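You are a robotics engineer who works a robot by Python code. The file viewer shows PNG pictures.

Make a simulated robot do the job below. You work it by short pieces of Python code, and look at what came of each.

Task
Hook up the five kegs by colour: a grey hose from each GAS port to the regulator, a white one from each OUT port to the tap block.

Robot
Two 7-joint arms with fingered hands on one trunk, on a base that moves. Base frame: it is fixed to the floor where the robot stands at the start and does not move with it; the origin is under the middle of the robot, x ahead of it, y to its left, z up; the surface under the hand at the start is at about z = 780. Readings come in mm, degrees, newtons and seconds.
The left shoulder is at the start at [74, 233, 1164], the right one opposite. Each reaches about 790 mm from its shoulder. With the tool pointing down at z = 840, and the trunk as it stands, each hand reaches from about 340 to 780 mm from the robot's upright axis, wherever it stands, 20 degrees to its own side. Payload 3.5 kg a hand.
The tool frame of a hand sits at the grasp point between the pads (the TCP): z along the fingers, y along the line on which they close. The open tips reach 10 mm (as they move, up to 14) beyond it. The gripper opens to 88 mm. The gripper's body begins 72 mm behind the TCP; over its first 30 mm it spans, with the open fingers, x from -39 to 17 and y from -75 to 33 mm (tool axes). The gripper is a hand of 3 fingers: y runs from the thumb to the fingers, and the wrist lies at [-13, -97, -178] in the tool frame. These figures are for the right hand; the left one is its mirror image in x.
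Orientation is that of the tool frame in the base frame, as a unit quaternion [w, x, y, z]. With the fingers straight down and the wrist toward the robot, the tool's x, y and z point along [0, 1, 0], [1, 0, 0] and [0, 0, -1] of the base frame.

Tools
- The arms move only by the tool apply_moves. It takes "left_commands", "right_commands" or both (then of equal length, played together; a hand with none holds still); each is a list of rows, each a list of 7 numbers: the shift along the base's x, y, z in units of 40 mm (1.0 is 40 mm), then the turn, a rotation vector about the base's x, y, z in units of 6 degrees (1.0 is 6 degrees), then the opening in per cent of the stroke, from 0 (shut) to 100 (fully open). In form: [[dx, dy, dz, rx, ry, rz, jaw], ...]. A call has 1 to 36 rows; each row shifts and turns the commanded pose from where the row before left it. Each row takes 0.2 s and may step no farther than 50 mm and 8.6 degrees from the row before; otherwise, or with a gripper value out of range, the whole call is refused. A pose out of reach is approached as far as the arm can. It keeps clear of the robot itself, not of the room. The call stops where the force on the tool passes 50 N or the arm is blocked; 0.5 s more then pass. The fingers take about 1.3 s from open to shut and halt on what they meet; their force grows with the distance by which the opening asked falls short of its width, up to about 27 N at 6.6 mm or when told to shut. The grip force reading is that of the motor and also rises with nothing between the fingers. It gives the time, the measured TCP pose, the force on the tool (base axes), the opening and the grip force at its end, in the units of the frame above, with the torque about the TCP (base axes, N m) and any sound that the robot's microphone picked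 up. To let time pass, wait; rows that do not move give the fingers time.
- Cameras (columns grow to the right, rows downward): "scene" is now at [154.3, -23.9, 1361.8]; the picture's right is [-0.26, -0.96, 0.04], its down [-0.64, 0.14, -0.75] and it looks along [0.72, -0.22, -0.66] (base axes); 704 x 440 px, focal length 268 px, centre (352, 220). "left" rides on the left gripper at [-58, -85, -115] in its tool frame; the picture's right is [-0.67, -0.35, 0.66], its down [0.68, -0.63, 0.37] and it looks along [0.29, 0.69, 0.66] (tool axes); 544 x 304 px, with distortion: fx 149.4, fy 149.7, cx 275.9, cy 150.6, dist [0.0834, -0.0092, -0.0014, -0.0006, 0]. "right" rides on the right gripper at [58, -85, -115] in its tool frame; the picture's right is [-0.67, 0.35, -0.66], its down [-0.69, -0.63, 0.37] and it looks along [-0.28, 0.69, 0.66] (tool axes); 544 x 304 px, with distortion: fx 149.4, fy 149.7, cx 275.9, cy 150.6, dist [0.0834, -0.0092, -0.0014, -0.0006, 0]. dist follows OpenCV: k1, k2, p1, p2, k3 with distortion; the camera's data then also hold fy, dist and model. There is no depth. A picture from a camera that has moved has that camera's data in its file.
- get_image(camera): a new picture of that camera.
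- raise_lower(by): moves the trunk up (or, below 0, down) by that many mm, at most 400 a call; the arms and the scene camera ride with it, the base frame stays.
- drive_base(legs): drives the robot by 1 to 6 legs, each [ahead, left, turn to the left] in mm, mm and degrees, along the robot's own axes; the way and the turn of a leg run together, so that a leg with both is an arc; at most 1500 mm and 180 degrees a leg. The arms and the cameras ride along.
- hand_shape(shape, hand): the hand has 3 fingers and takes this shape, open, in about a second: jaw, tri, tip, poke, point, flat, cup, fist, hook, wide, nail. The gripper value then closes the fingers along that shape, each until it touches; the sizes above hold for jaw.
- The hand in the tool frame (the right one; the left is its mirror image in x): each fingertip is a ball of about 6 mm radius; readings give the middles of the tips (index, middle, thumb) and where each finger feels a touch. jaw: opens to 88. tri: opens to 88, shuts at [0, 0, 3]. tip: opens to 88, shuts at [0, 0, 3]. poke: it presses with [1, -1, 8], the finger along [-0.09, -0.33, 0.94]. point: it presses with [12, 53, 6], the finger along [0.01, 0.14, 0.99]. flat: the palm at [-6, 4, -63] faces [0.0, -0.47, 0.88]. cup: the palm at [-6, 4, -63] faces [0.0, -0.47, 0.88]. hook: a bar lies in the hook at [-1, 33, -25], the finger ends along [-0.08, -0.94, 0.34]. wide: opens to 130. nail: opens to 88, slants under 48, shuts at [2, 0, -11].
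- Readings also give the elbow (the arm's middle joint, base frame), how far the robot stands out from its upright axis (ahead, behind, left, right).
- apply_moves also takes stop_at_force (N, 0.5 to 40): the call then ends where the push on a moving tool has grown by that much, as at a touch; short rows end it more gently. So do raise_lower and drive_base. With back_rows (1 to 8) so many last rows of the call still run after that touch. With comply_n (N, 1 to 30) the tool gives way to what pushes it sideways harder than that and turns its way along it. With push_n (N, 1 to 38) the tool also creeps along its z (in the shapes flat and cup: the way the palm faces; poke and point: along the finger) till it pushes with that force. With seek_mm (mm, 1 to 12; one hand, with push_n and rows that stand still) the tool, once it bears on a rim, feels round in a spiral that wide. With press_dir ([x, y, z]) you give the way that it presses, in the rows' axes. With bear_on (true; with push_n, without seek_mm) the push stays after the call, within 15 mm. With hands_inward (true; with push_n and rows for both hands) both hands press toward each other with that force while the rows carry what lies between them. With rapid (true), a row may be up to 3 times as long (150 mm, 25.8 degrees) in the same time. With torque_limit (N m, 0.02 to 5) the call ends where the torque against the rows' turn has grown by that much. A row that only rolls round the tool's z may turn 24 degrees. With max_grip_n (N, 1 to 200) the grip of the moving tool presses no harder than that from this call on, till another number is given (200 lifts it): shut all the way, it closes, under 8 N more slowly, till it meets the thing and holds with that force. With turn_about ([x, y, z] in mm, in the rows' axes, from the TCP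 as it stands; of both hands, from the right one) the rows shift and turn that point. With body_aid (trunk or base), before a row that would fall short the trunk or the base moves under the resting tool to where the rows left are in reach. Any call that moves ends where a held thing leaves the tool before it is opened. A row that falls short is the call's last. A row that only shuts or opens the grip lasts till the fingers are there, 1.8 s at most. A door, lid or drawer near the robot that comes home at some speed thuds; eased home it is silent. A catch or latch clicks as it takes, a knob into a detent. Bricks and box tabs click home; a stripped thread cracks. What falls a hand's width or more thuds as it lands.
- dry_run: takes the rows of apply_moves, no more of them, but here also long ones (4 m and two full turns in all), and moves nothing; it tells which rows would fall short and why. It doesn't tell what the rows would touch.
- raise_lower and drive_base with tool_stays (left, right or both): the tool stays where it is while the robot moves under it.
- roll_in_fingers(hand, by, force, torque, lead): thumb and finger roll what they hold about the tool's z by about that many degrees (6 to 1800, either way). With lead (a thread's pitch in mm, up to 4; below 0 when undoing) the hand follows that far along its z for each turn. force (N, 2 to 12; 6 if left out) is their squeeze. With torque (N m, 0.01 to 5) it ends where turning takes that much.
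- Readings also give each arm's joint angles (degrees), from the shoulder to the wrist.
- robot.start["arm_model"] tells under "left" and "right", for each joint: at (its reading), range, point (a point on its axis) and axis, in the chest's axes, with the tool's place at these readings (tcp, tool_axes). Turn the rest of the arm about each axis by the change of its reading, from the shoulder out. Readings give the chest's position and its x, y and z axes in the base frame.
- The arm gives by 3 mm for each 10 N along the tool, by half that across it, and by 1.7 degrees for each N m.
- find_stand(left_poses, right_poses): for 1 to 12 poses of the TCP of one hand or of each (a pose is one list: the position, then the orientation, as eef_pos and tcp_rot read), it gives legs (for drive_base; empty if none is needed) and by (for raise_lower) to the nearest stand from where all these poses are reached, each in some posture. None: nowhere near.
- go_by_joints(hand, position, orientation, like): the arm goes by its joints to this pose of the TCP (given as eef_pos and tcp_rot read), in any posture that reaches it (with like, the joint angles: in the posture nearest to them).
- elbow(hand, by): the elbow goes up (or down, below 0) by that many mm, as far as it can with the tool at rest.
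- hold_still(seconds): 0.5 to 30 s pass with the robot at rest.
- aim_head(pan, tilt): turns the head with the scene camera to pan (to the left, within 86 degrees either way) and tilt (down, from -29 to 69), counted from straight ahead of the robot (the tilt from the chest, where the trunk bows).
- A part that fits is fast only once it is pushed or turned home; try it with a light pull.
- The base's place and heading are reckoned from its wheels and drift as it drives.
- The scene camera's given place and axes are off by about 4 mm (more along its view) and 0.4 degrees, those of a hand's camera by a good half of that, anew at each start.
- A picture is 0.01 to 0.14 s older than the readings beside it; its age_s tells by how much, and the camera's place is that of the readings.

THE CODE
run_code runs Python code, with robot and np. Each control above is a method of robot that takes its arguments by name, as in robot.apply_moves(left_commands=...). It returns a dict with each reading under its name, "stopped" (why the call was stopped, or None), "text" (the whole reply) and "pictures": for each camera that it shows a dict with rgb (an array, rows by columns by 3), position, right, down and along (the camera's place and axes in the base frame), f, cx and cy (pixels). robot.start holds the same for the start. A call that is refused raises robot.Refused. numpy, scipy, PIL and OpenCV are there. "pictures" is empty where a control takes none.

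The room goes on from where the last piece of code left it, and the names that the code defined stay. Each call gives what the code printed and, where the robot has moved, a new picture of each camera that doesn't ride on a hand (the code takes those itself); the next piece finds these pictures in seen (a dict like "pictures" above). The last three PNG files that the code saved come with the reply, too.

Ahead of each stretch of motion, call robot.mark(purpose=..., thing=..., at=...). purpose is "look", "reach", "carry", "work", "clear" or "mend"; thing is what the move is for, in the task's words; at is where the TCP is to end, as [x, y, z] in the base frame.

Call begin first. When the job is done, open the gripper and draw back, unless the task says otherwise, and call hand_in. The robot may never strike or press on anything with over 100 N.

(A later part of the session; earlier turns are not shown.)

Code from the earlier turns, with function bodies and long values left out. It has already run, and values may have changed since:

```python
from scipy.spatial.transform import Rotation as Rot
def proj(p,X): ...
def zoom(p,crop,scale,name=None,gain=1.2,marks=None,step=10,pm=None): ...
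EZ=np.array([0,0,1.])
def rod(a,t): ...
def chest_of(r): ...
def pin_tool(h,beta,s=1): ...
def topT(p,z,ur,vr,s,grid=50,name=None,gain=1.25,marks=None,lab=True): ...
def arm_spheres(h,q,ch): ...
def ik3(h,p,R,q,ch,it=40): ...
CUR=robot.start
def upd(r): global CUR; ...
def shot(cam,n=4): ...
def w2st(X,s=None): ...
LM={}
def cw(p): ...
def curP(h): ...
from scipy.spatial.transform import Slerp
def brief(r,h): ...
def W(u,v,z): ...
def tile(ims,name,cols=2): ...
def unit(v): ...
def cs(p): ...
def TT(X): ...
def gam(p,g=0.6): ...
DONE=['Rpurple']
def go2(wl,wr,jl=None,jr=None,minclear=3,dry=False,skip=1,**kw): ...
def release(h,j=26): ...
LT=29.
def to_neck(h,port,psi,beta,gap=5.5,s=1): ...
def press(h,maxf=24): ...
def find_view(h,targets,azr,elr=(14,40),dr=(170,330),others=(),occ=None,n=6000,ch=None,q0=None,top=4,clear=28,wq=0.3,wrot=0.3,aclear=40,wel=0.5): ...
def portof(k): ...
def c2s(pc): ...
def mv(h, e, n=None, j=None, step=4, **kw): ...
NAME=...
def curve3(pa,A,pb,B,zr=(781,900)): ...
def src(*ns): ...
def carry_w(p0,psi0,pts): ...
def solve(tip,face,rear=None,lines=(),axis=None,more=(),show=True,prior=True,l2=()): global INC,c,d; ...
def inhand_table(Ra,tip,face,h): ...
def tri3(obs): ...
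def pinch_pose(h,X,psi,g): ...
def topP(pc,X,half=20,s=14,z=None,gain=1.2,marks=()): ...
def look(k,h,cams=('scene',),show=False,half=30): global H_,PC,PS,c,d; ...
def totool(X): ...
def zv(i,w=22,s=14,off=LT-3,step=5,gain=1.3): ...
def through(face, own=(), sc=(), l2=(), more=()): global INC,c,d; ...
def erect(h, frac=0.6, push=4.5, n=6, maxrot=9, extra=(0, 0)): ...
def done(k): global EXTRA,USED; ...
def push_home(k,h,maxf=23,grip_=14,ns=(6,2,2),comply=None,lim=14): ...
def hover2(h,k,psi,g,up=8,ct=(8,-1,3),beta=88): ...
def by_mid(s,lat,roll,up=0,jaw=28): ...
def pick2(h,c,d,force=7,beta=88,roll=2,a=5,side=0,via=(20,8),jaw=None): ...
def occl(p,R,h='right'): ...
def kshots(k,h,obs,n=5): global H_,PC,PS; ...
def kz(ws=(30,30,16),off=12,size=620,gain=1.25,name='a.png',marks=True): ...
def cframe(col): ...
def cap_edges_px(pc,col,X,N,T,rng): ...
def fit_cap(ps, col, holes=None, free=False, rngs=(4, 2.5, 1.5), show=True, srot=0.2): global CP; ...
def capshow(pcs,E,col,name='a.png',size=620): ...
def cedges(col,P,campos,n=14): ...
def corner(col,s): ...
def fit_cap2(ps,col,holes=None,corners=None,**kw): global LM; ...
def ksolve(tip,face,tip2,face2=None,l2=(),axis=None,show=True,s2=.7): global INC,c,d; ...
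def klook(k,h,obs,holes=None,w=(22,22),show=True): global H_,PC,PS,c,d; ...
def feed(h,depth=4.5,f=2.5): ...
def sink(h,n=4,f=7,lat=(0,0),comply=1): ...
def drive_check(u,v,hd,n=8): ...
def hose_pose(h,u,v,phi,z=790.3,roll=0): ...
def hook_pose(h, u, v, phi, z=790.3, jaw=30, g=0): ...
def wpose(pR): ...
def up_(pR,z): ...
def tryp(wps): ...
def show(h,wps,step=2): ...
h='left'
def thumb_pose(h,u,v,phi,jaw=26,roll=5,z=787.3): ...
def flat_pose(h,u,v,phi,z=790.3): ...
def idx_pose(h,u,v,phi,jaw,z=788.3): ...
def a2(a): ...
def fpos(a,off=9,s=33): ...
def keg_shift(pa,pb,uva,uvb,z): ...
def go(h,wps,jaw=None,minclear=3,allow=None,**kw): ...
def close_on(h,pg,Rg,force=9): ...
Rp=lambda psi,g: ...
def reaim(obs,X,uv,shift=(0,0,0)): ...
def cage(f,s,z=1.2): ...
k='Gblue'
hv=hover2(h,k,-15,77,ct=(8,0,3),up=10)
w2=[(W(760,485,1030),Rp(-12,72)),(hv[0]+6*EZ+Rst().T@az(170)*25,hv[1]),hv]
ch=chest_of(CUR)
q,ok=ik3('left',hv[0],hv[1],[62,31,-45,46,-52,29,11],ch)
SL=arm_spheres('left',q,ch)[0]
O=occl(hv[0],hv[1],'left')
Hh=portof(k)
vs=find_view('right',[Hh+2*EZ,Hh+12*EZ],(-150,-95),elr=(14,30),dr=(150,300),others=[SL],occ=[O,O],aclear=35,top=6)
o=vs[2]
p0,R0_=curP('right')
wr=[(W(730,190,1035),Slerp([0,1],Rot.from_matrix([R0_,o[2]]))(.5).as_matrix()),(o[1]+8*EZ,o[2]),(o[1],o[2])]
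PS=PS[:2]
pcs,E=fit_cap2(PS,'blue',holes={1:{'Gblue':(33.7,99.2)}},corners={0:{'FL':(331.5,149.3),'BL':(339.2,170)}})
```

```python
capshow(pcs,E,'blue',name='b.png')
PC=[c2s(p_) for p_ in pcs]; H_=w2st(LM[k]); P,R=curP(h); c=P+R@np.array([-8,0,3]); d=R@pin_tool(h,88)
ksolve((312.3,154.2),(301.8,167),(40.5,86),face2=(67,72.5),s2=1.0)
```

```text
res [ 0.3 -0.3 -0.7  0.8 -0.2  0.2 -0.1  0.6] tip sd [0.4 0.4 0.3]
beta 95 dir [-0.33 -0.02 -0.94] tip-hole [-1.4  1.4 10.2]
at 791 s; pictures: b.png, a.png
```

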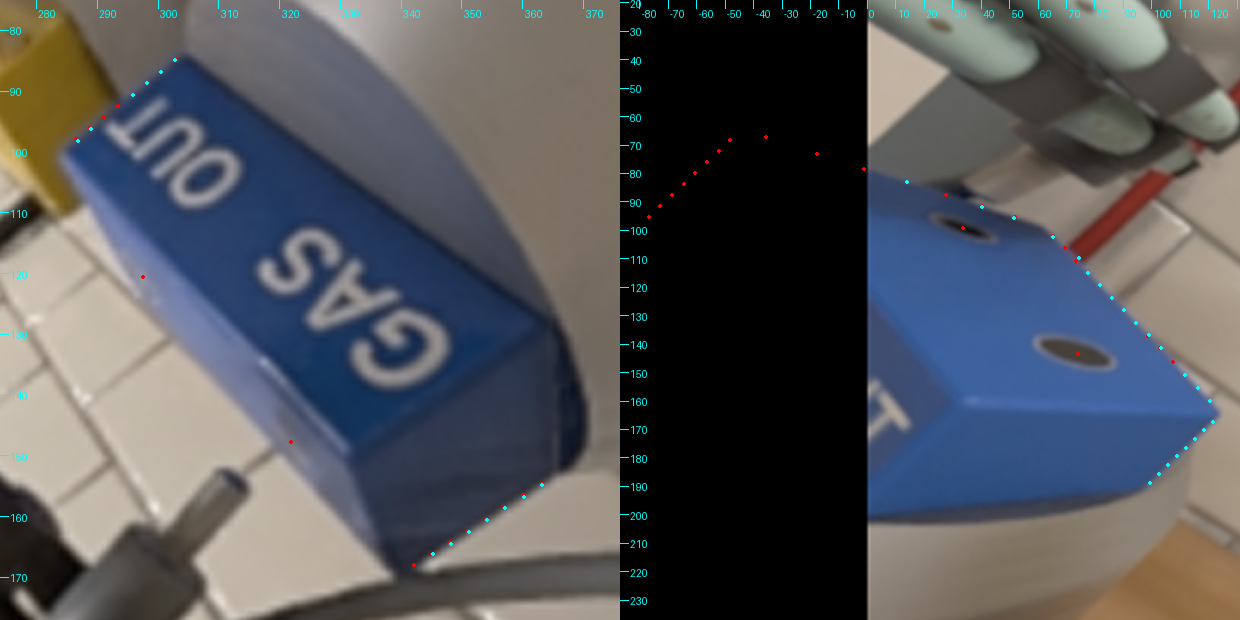

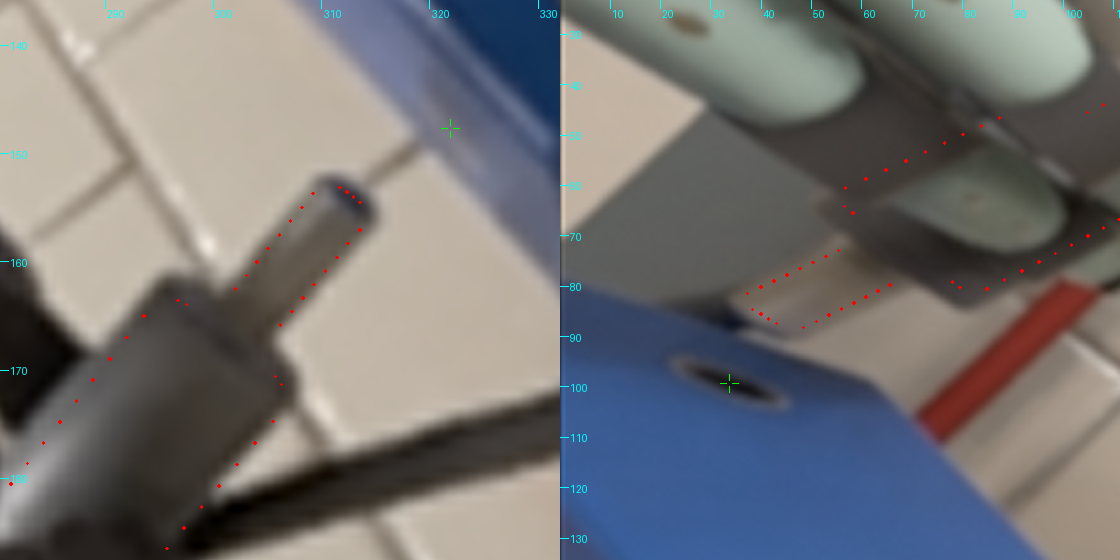

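```python
def aim(h,ang=None,up=3.2,frac=.7):
    P,R=curP(h); tip=c+LT*d; axs=np.cross(d,-EZ); lean=np.degrees(np.arcsin(np.linalg.norm(axs))); ang=lean*frac if ang is None else ang
    Q=rod(unit(axs),np.radians(ang)); return go(h,[(H_+up*EZ+Q@(P-tip),Q@R)],vmax=4,wmax=3.5,check=False)
robot.mark(purpose='carry',thing='grey hose plug to the soda keg, GAS port',at=[float(x) for x in curP(h)[0]-6*EZ])
aim(h,12,up=3.8)
klook(k,h,'right',holes={1:{'Gblue':(33.7,99.2)}})
```

```text
t 792.8 stop=None | T [ 858.5  468.  1016.2] F [ 0.9 -0.  -0.3] w 5.9 gf 9.0 q [ 55  28 -37  51 -46  26 -10] || left_touch: [[-4.7, 7.5, 3.4], [7.4, 3.0, 4.0], [-1.0, -8.4, 2.7]] ; left joints allow a turn about the tool's z of: [30.0, -60.0]
[11, 21] [[1.1, -0.2, 0.0], [2.7, 1.6, -1.4]]
tip-hole [-0.9  0.2  5.5] dir [-0.12 -0.01 -0.99] hole px [[317.5, 150.1], [33.7, 99.2]]
at 793 s; pictures: scene, a.png
```

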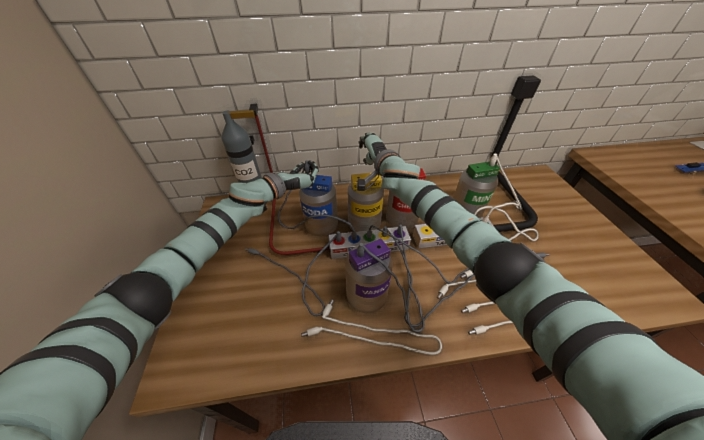

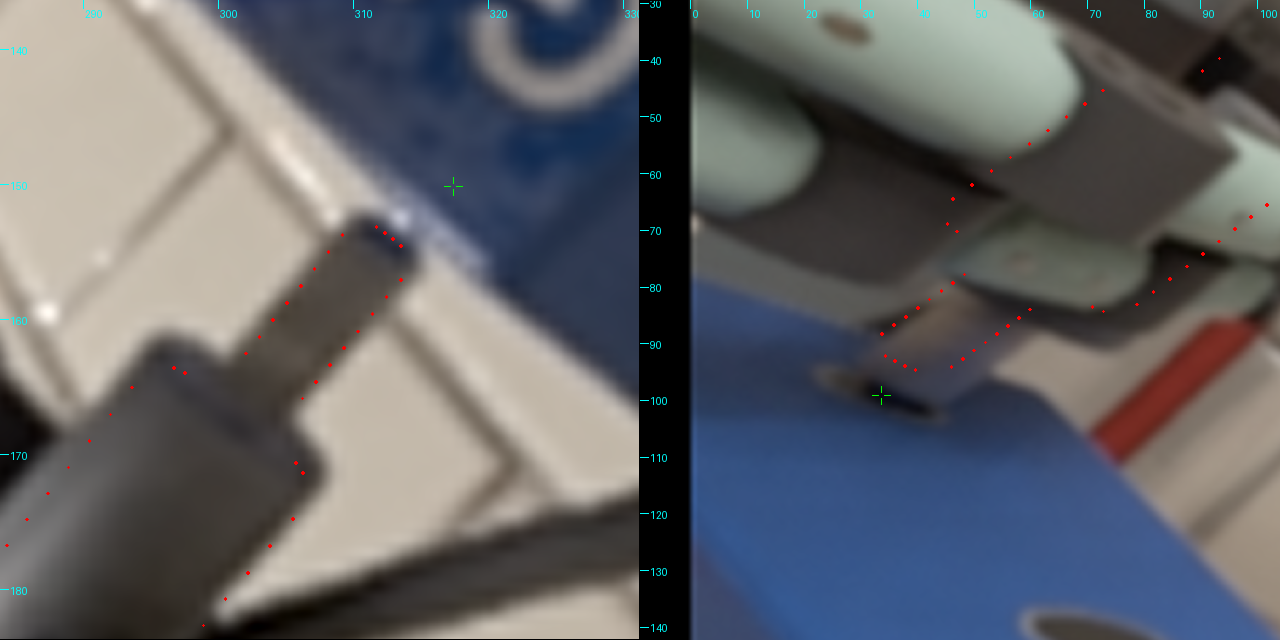

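```python
pc0=cs(PS[0]); print([(nm,proj(pc0,w2st(corner('blue',s_)))[0].round(1)) for nm,s_ in (('FL',(-1,1)),('FR',(-1,-1)),('BL',(1,1)))])
zoom(gam(pc0,.8),(265,85,375,190),9,step=5,name='a.png',gain=1.4,marks=[w2st(corner('blue',s_)) for s_ in ((-1,1),(-1,-1),(1,1))])
```

```text
[('FL', array([324. , 155.4])), ('FR', array([274.6, 107.7])), ('BL', array([340.1, 169.1]))]
at 793 s; pictures: a.png
```

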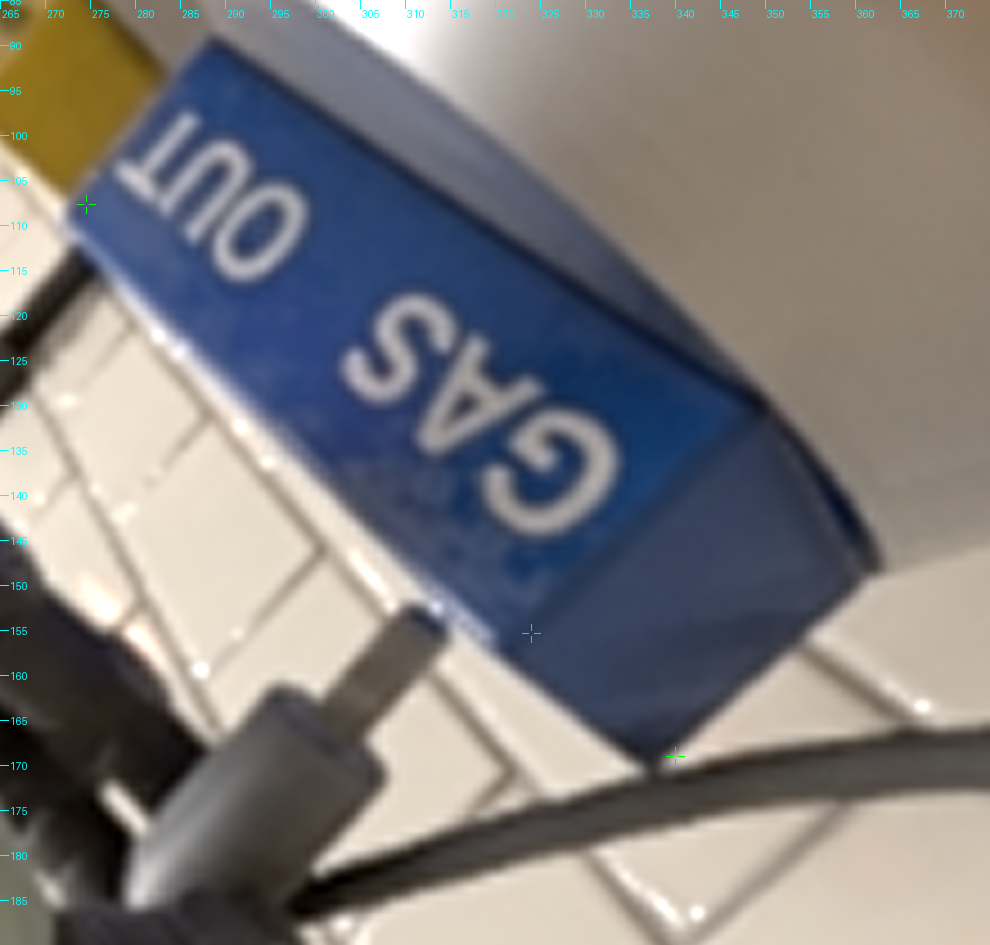

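```python
pcs,E=fit_cap2(PS,'blue',holes={1:{'Gblue':(33.7,99.2)}},corners={0:{'FL':(320,157.2),'BL':(337.5,170.7),'FR':(272,109)}},rngs=(4,2.5,1.5))
PC=[c2s(p_) for p_ in pcs]
ksolve((312.3,154.2),(301.8,167),(37,97),face2=(59,85),s2=1.0)
```

```text
left 9 shift [ 2.1 -0.4 -2.8] [-0.   -0.1  -0.23]
right 21 shift [ 2.7  1.6 -1.4] [ 0.05 -0.01 -0.06]
[40.97 19.22 30.   -1.07 -0.16]
res [ 0.6 -0.8 -0.3 -0.1 -0.1 -0.2  1.2 -2. ] tip sd [0.3 0.4 0.3]
beta 97 dir [-0.15  0.04 -0.99] tip-hole [-0.3 -0.4  2.6]
at 793 s; pictures: a.png
```

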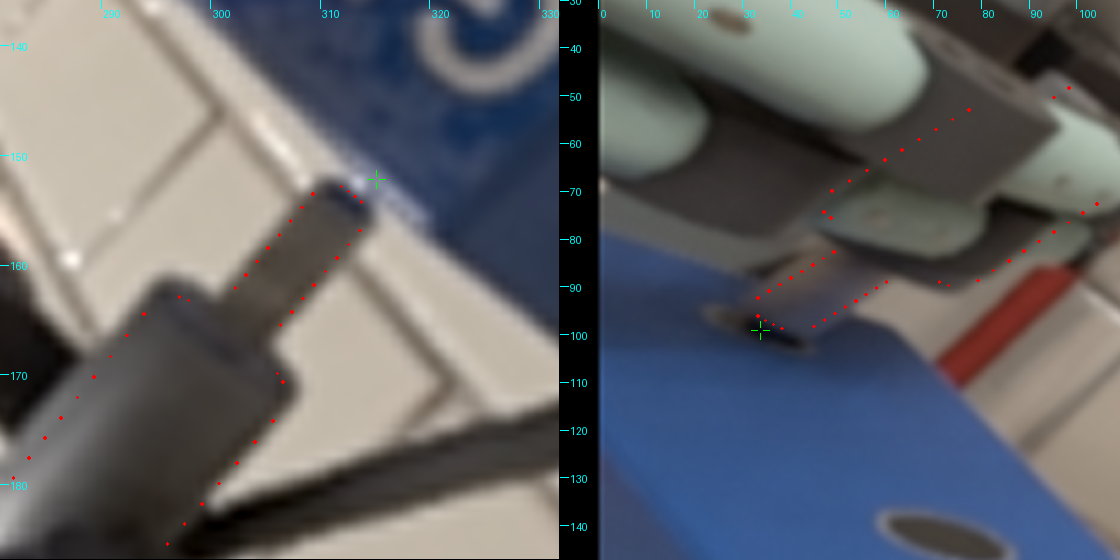

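```python
def kview(w=(30,36)):
    global PS
    PS=[shot(h,5),shot('right' if h=='left' else 'left',5)]; ims=[]
    for p_,w_ in zip(PS,w):
        pc=cs(p_); u,v=proj(pc,H_+10*EZ)[0].round(); ims.append(zoom(gam(pc,.8),(u-w_,v-w_,u+w_,v+w_),700/2/w_,step=5,gain=1.35))
    tile(ims,'a.png')
robot.mark(purpose='work',thing='feed the plug into the port '+NAME[k],at=[float(x) for x in curP(h)[0]-8*EZ])
feed(h); kview()
```

```text
free [-0.8  0.4 -8.4] depth by kinematics 5.8 [1.3 0.5 1.6] [[-4.0, 10.0, 3.0], [8.8, 6.8, 3.7], [-1.5, -13.0, 2.8]] []
at 794 s; pictures: scene, a.png
```

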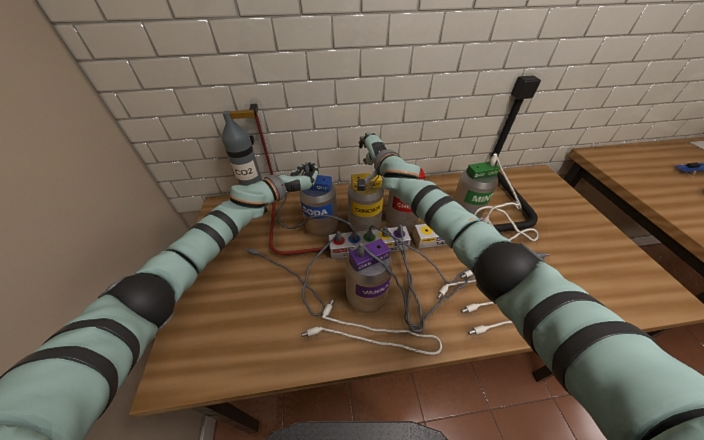

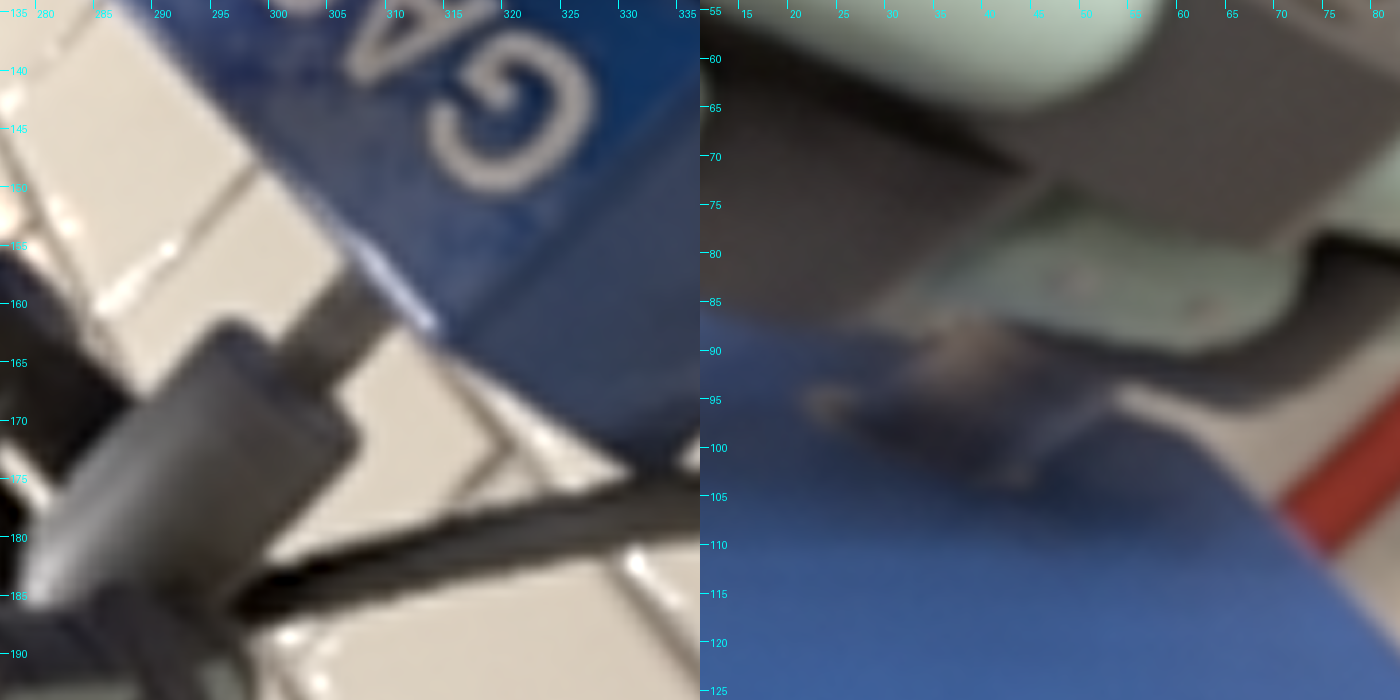

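```python
erect(h,frac=.3,push=4); z=sink(h); kview()
```

```text
None asked [-5.3  1.4 -0.1] got [-5.8  1.  -0.1] [1.4 0.1 3.2] [[-4.0, 10.0, 3.0], [8.8, 6.8, 3.7], [0.6, -12.9, 3.1]] []
free [-0.2  1.4 -4.1] [ 1.7 -0.8  5.9] [[-5.3, 8.3, 4.0], [9.5, 7.5, 4.0], [0.6, -12.9, 3.1]] []
at 797 s; pictures: scene, a.png
```

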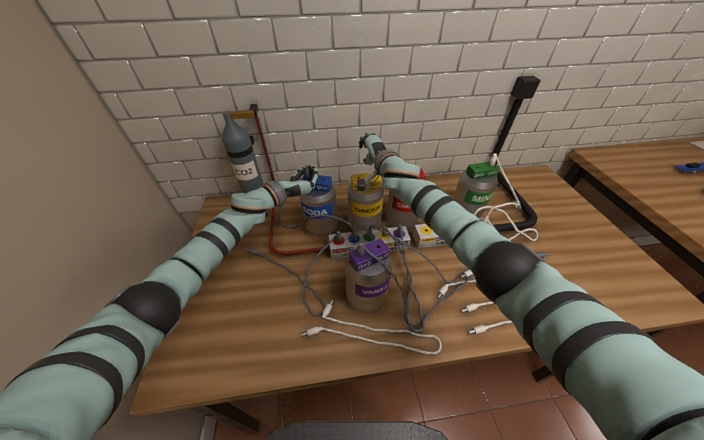

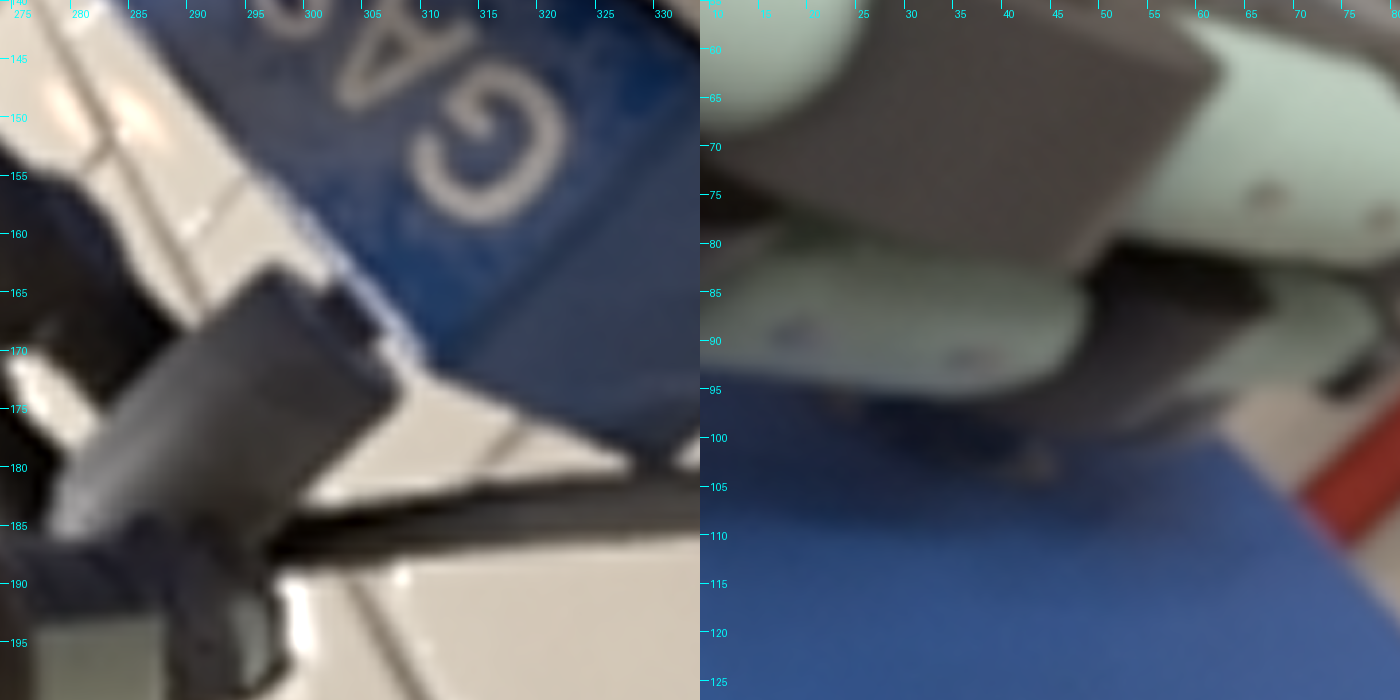

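```python
ok=push_home(k,h,maxf=27,comply=1.5,lim=12); print(ok); kview()
```

```text
False F [ 0.56 -1.82 15.3 ] moved [ 0.61 -3.4  -5.5 ] [] [[-5.3, 8.3, 4.0], [10.7, 6.6, 4.0], [4.2, -13.0, 2.8]]
False F [ 2.36 -1.79 18.  ] moved [-1.1  -3.39 -8.2 ] [] [[-6.1, 9.5, 3.1], [10.8, 7.7, 5.5], [5.9, -11.8, 2.1]]
False F [ 1.76 -1.59 19.4 ] moved [  0.18  -3.66 -10.3 ] [] [[-6.1, 9.5, 3.1], [10.8, 7.7, 5.5], [5.9, -11.8, 2.1]]
False
at 800 s; pictures: scene, a.png
```

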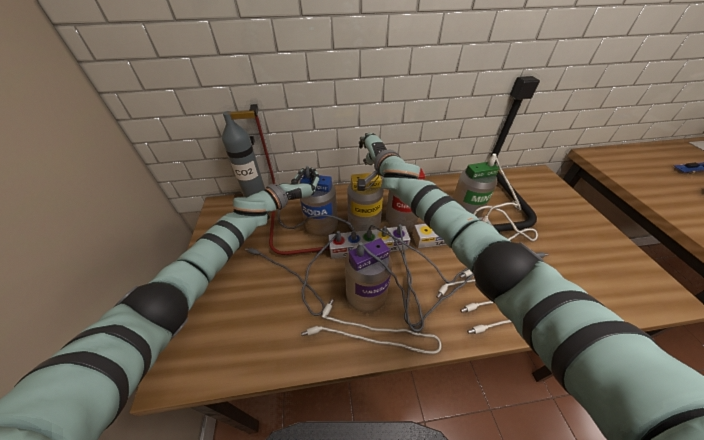

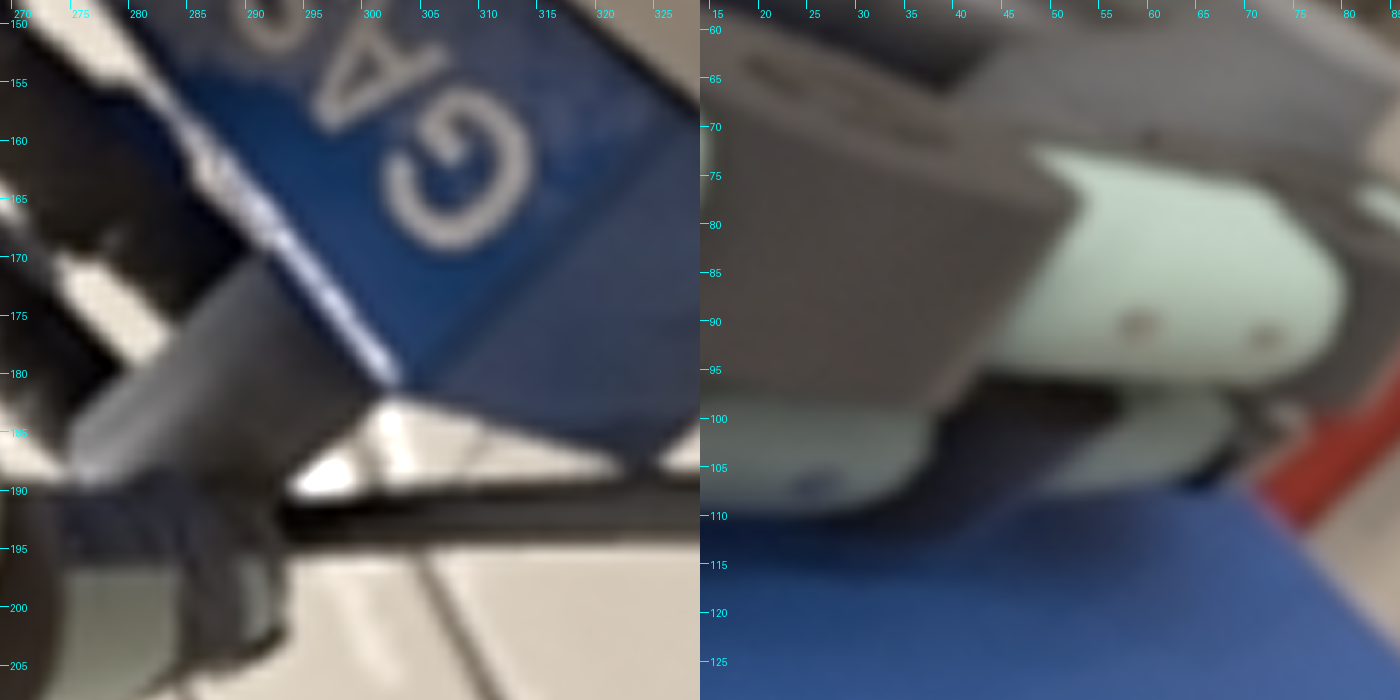

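```python
ok=push_home(k,h,maxf=29,grip_=16,comply=2,ns=(2,2),lim=6); print(ok); kview()
```

```text
False F [ 1.25 -1.67 11.1 ] moved [-1.22  0.72 -6.5 ] [] [[-5.2, 8.6, 2.6], [10.3, 6.1, 4.2], [4.7, -10.6, 2.0]]
False
at 801 s; pictures: scene, a.png
```

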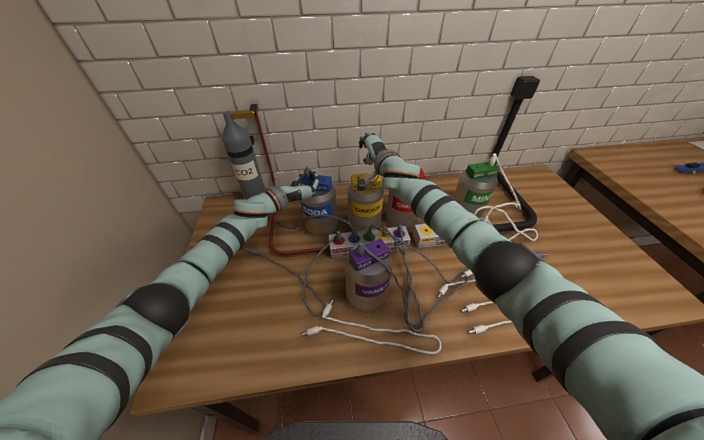

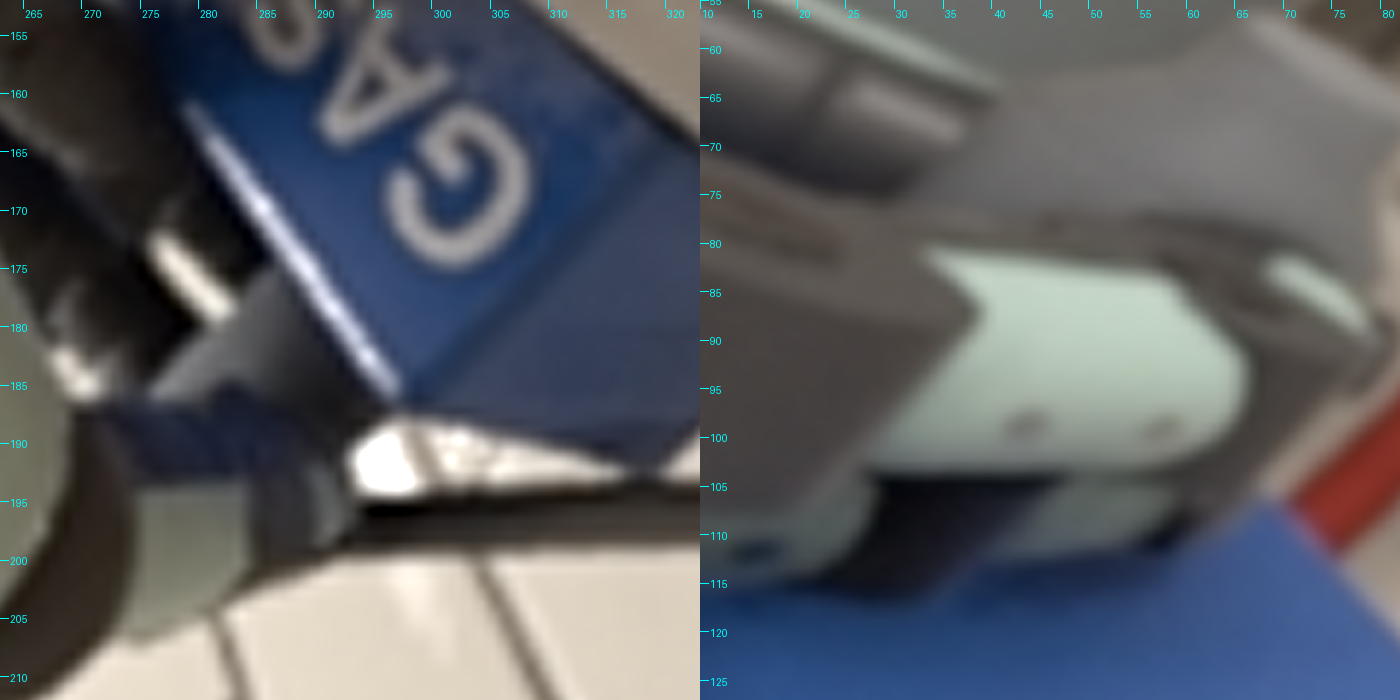

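```python
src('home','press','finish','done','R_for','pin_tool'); print(TT(curP(h)[0]),TT(portof(k)),CUR['left_touch'])
```

```text
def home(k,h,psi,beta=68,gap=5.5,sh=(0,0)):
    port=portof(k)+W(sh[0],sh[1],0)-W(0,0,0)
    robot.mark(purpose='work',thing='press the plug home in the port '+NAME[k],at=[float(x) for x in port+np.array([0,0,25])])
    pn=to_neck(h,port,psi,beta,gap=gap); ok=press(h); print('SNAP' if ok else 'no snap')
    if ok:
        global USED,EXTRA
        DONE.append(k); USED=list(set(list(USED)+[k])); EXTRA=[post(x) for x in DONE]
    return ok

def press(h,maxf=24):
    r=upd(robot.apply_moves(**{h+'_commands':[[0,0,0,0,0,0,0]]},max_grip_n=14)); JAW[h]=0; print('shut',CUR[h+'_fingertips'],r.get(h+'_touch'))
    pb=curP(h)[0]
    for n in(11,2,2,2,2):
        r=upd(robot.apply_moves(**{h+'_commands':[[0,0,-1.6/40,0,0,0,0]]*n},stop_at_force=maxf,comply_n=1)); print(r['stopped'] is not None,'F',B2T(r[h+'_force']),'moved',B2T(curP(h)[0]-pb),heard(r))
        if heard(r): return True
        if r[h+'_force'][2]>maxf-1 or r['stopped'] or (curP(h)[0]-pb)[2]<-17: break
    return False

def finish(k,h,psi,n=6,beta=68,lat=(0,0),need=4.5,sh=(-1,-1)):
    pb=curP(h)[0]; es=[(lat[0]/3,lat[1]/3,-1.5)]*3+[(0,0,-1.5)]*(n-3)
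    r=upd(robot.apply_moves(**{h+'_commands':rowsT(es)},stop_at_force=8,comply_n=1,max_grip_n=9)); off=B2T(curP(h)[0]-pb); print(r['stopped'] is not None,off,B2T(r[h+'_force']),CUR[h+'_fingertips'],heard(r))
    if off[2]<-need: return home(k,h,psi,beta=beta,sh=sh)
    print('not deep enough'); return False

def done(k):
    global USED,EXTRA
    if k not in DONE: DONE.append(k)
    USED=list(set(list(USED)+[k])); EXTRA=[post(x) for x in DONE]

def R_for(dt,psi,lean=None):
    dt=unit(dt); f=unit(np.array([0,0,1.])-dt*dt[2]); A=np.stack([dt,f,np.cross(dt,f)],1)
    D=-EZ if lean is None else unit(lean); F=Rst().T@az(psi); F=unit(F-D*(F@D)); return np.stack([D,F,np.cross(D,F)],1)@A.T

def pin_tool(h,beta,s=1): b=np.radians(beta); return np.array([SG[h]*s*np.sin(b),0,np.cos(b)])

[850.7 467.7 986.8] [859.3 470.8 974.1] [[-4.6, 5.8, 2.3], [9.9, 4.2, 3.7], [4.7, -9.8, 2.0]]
at 801 s; pictures: none, as the robot has not moved
```

```python
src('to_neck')
r=upd(robot.apply_moves(left_commands=[[0,0,1.7/40,0,0,0,0]]*2)); brief(r,h); print(CUR['left_fingertips']); kview((30,44))
```

```text
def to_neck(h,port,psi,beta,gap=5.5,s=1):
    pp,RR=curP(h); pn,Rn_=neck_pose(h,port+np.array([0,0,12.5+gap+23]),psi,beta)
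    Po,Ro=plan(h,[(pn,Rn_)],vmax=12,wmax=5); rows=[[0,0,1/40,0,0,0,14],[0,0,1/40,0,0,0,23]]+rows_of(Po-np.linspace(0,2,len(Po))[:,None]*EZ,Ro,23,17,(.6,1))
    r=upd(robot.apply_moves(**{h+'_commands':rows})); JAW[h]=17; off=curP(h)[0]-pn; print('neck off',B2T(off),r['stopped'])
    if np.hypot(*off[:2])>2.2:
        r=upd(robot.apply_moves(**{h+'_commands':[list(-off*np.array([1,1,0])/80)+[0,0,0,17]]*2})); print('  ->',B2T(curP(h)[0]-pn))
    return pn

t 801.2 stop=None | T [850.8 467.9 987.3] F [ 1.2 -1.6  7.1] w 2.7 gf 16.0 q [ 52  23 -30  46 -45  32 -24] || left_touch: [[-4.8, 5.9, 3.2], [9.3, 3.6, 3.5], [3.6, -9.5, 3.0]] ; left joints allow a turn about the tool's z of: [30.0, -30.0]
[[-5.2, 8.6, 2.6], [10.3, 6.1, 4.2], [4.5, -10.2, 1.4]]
at 801 s; pictures: scene, a.png
```

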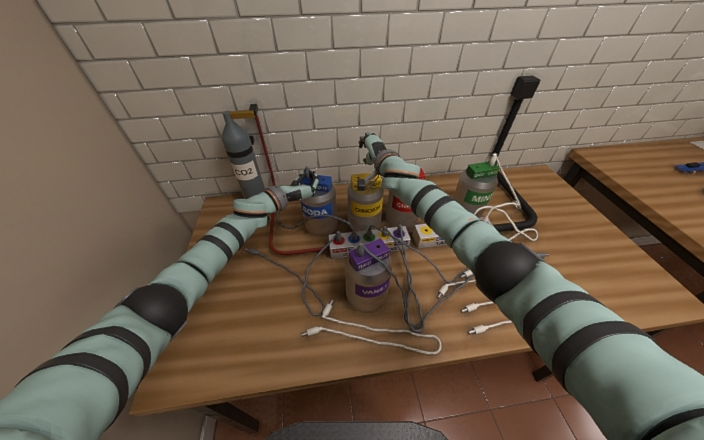

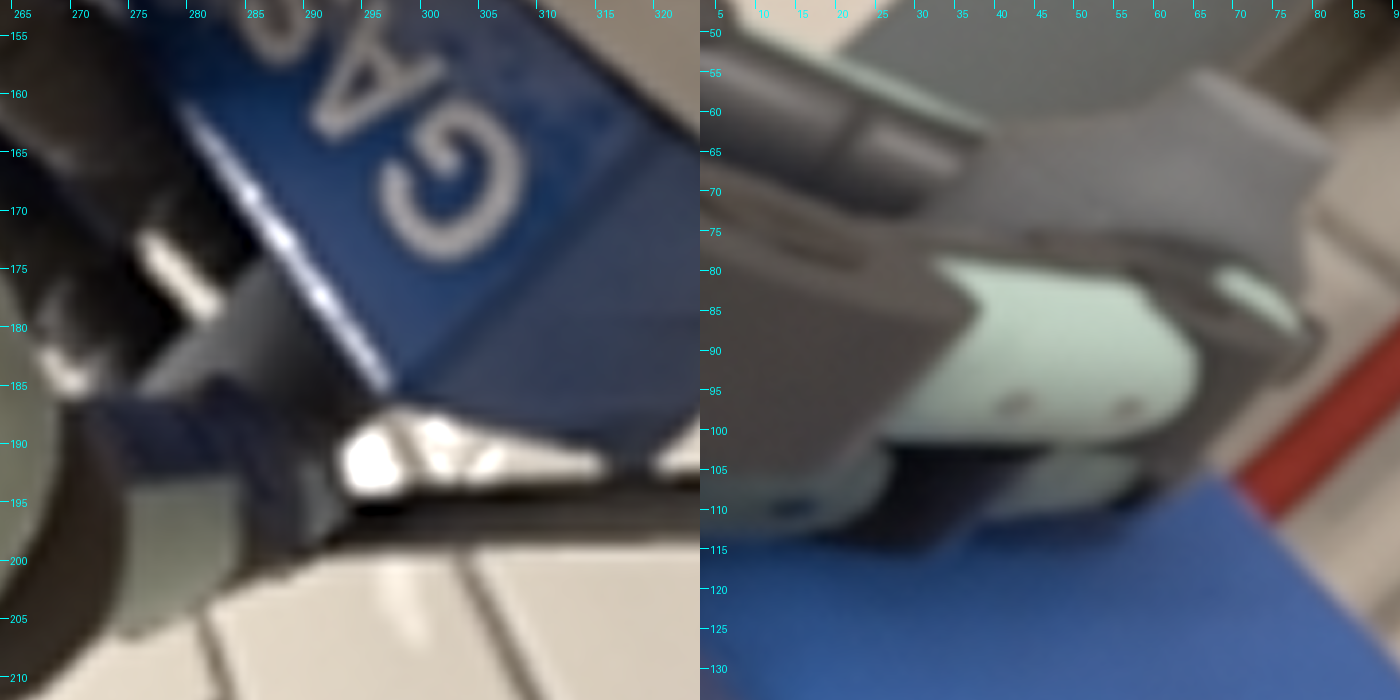

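```python
port=portof(k)+W(-3,-2,0)-W(0,0,0)
robot.mark(purpose='work',thing='press the plug home in the port '+NAME[k],at=[float(x) for x in port+np.array([0,0,25])])
pn=to_neck(h,port,-15,76,gap=6.5); kview((40,56)); print(CUR['left_fingertips'],TT(curP(h)[0]))
```

```text
neck off [ 1.49  1.36 -1.16] None
[[-4.7, 11.5, 3.4], [8.8, 11.7, 2.9], [-0.4, -12.2, 1.6]] [ 856.5  470.7 1017.9]
at 803 s; pictures: scene, a.png
```

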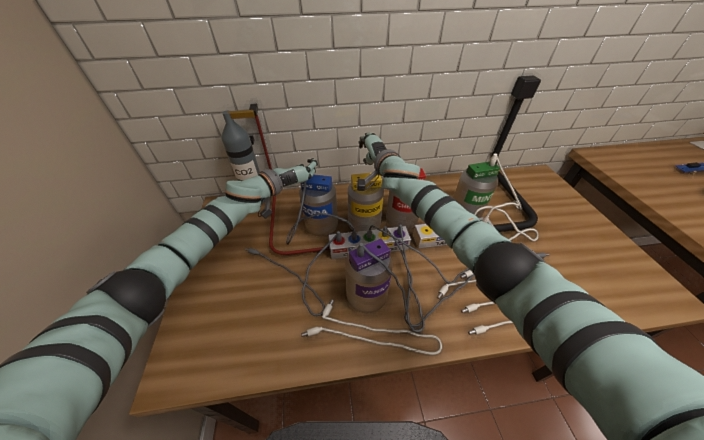

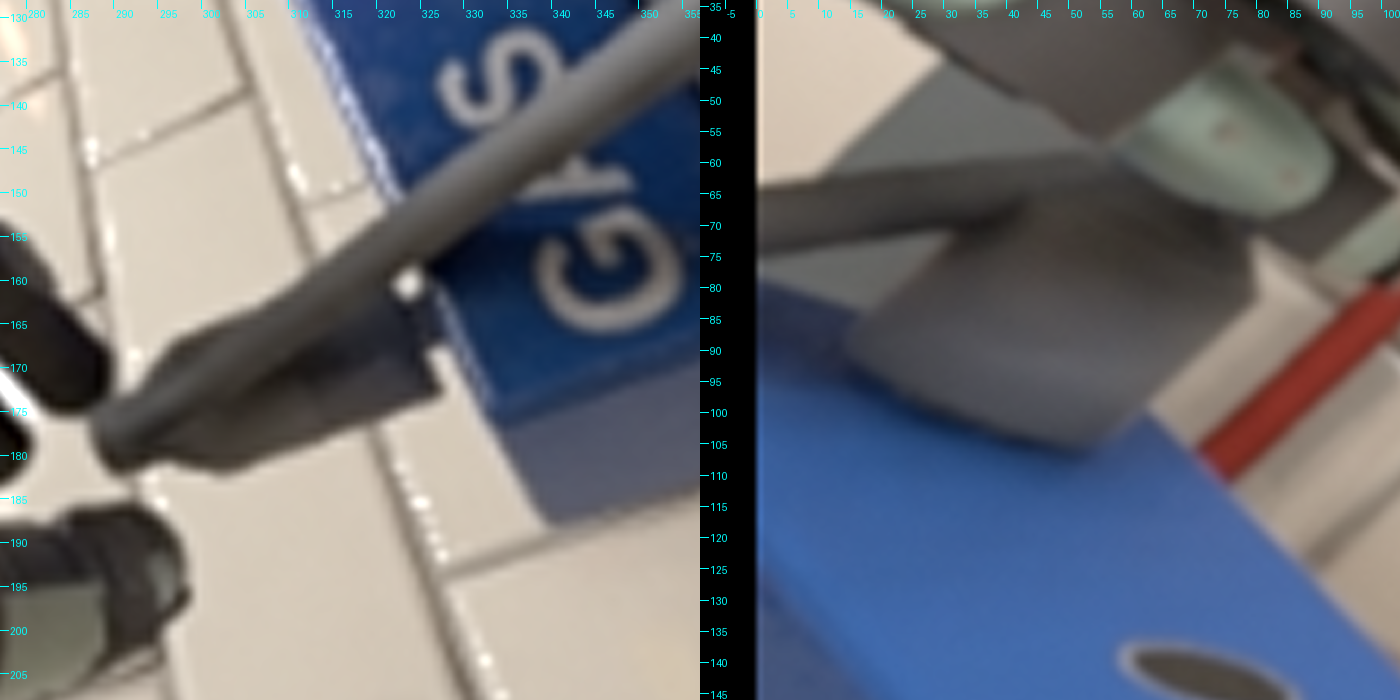

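```python
mv(h,(-1,-1,-2.5),step=3)
ok=press(h,maxf=29); print(ok)
if ok: done(k)
kview((40,56))
```

```text
ok [ 856.2  468.8 1014. ] F [ 0.1  1.2 -0.8] [[-5.0, 11.9, 3.5], [9.2, 12.9, 3.1], [-0.3, -14.1, 3.5]] []
shut [[-5.4, 8.2, 2.8], [9.2, 0.5, 3.1], [0.5, -9.9, 2.4]] [None, None, [-2.7, -5.6, 2.8]]
False F [ 1.35  1.24 19.6 ] moved [-1.3   0.05 -8.1 ] ['heard: snap']
True
at 808 s; pictures: scene, a.png
```

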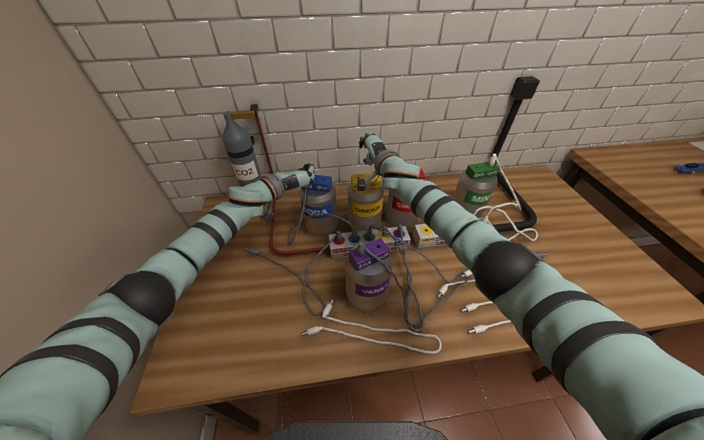

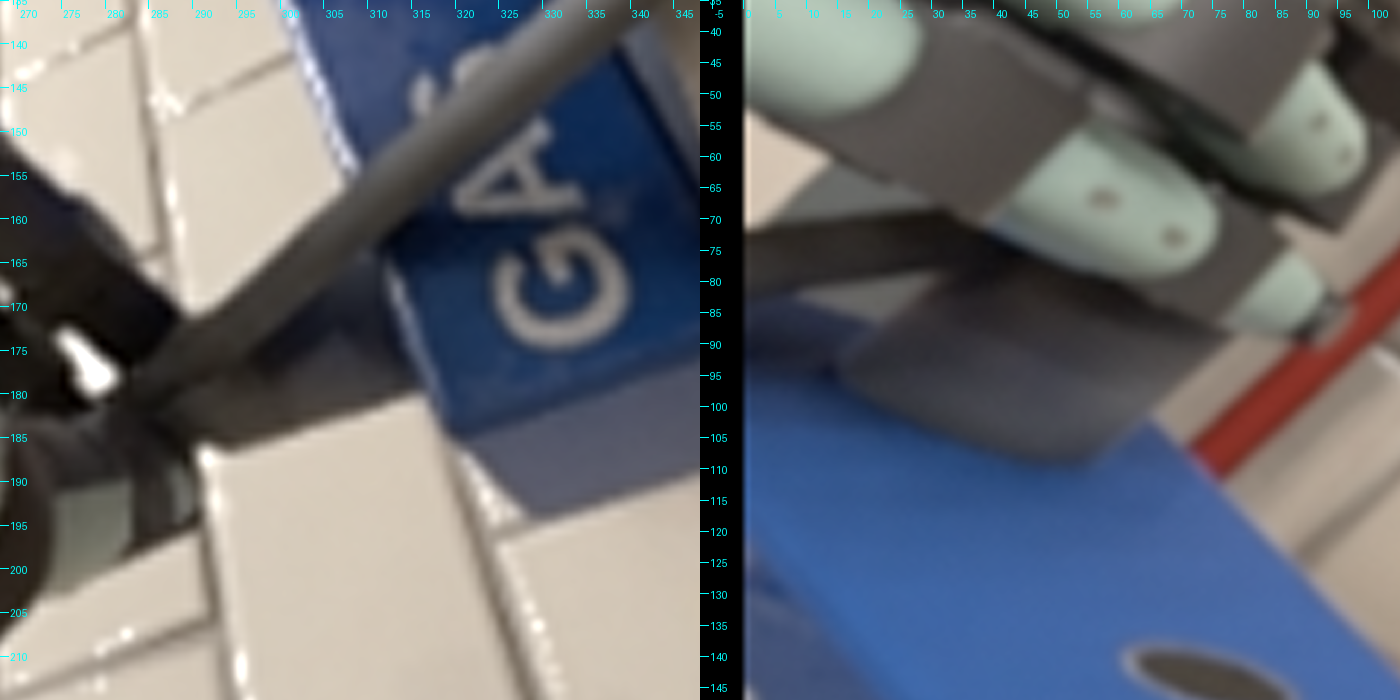

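```python
P,R=curP(h)
robot.mark(purpose='clear',thing='grey plug in the soda keg',at=[float(x) for x in W(780,520,1050)])
release(h,27)
go(h,[(P+32*EZ-10*R[:,2],R),(W(780,520,1050),Rp(-25,62))],vmax=26)
p=shot('scene'); pl=shot('left')
topT(cw(p),786,(400,900),(300,800),2.2,grid=25,name='a.png'); zoom(gam(cs(pl),.8),(130,0,544,304),3,step=0,name='b.png'); print(DONE)
```

```text
t 810.9 stop=None | T [ 780.2  521.3 1050.1] F [ 0.3  0.1 -0.3] w 25.6 gf 0.0 q [ 68  58 -68  77 -44  32  33] || left joints allow a turn about the tool's z of: [190.0, -130.0]
['Rpurple', 'Gpurple', 'Tred', 'Tpurple', 'Tgreen', 'Rgreen', 'Ryellow', 'Ogreen', 'Rblue', 'Rred', 'Gblue']
at 811 s; pictures: scene, a.png, b.png
```

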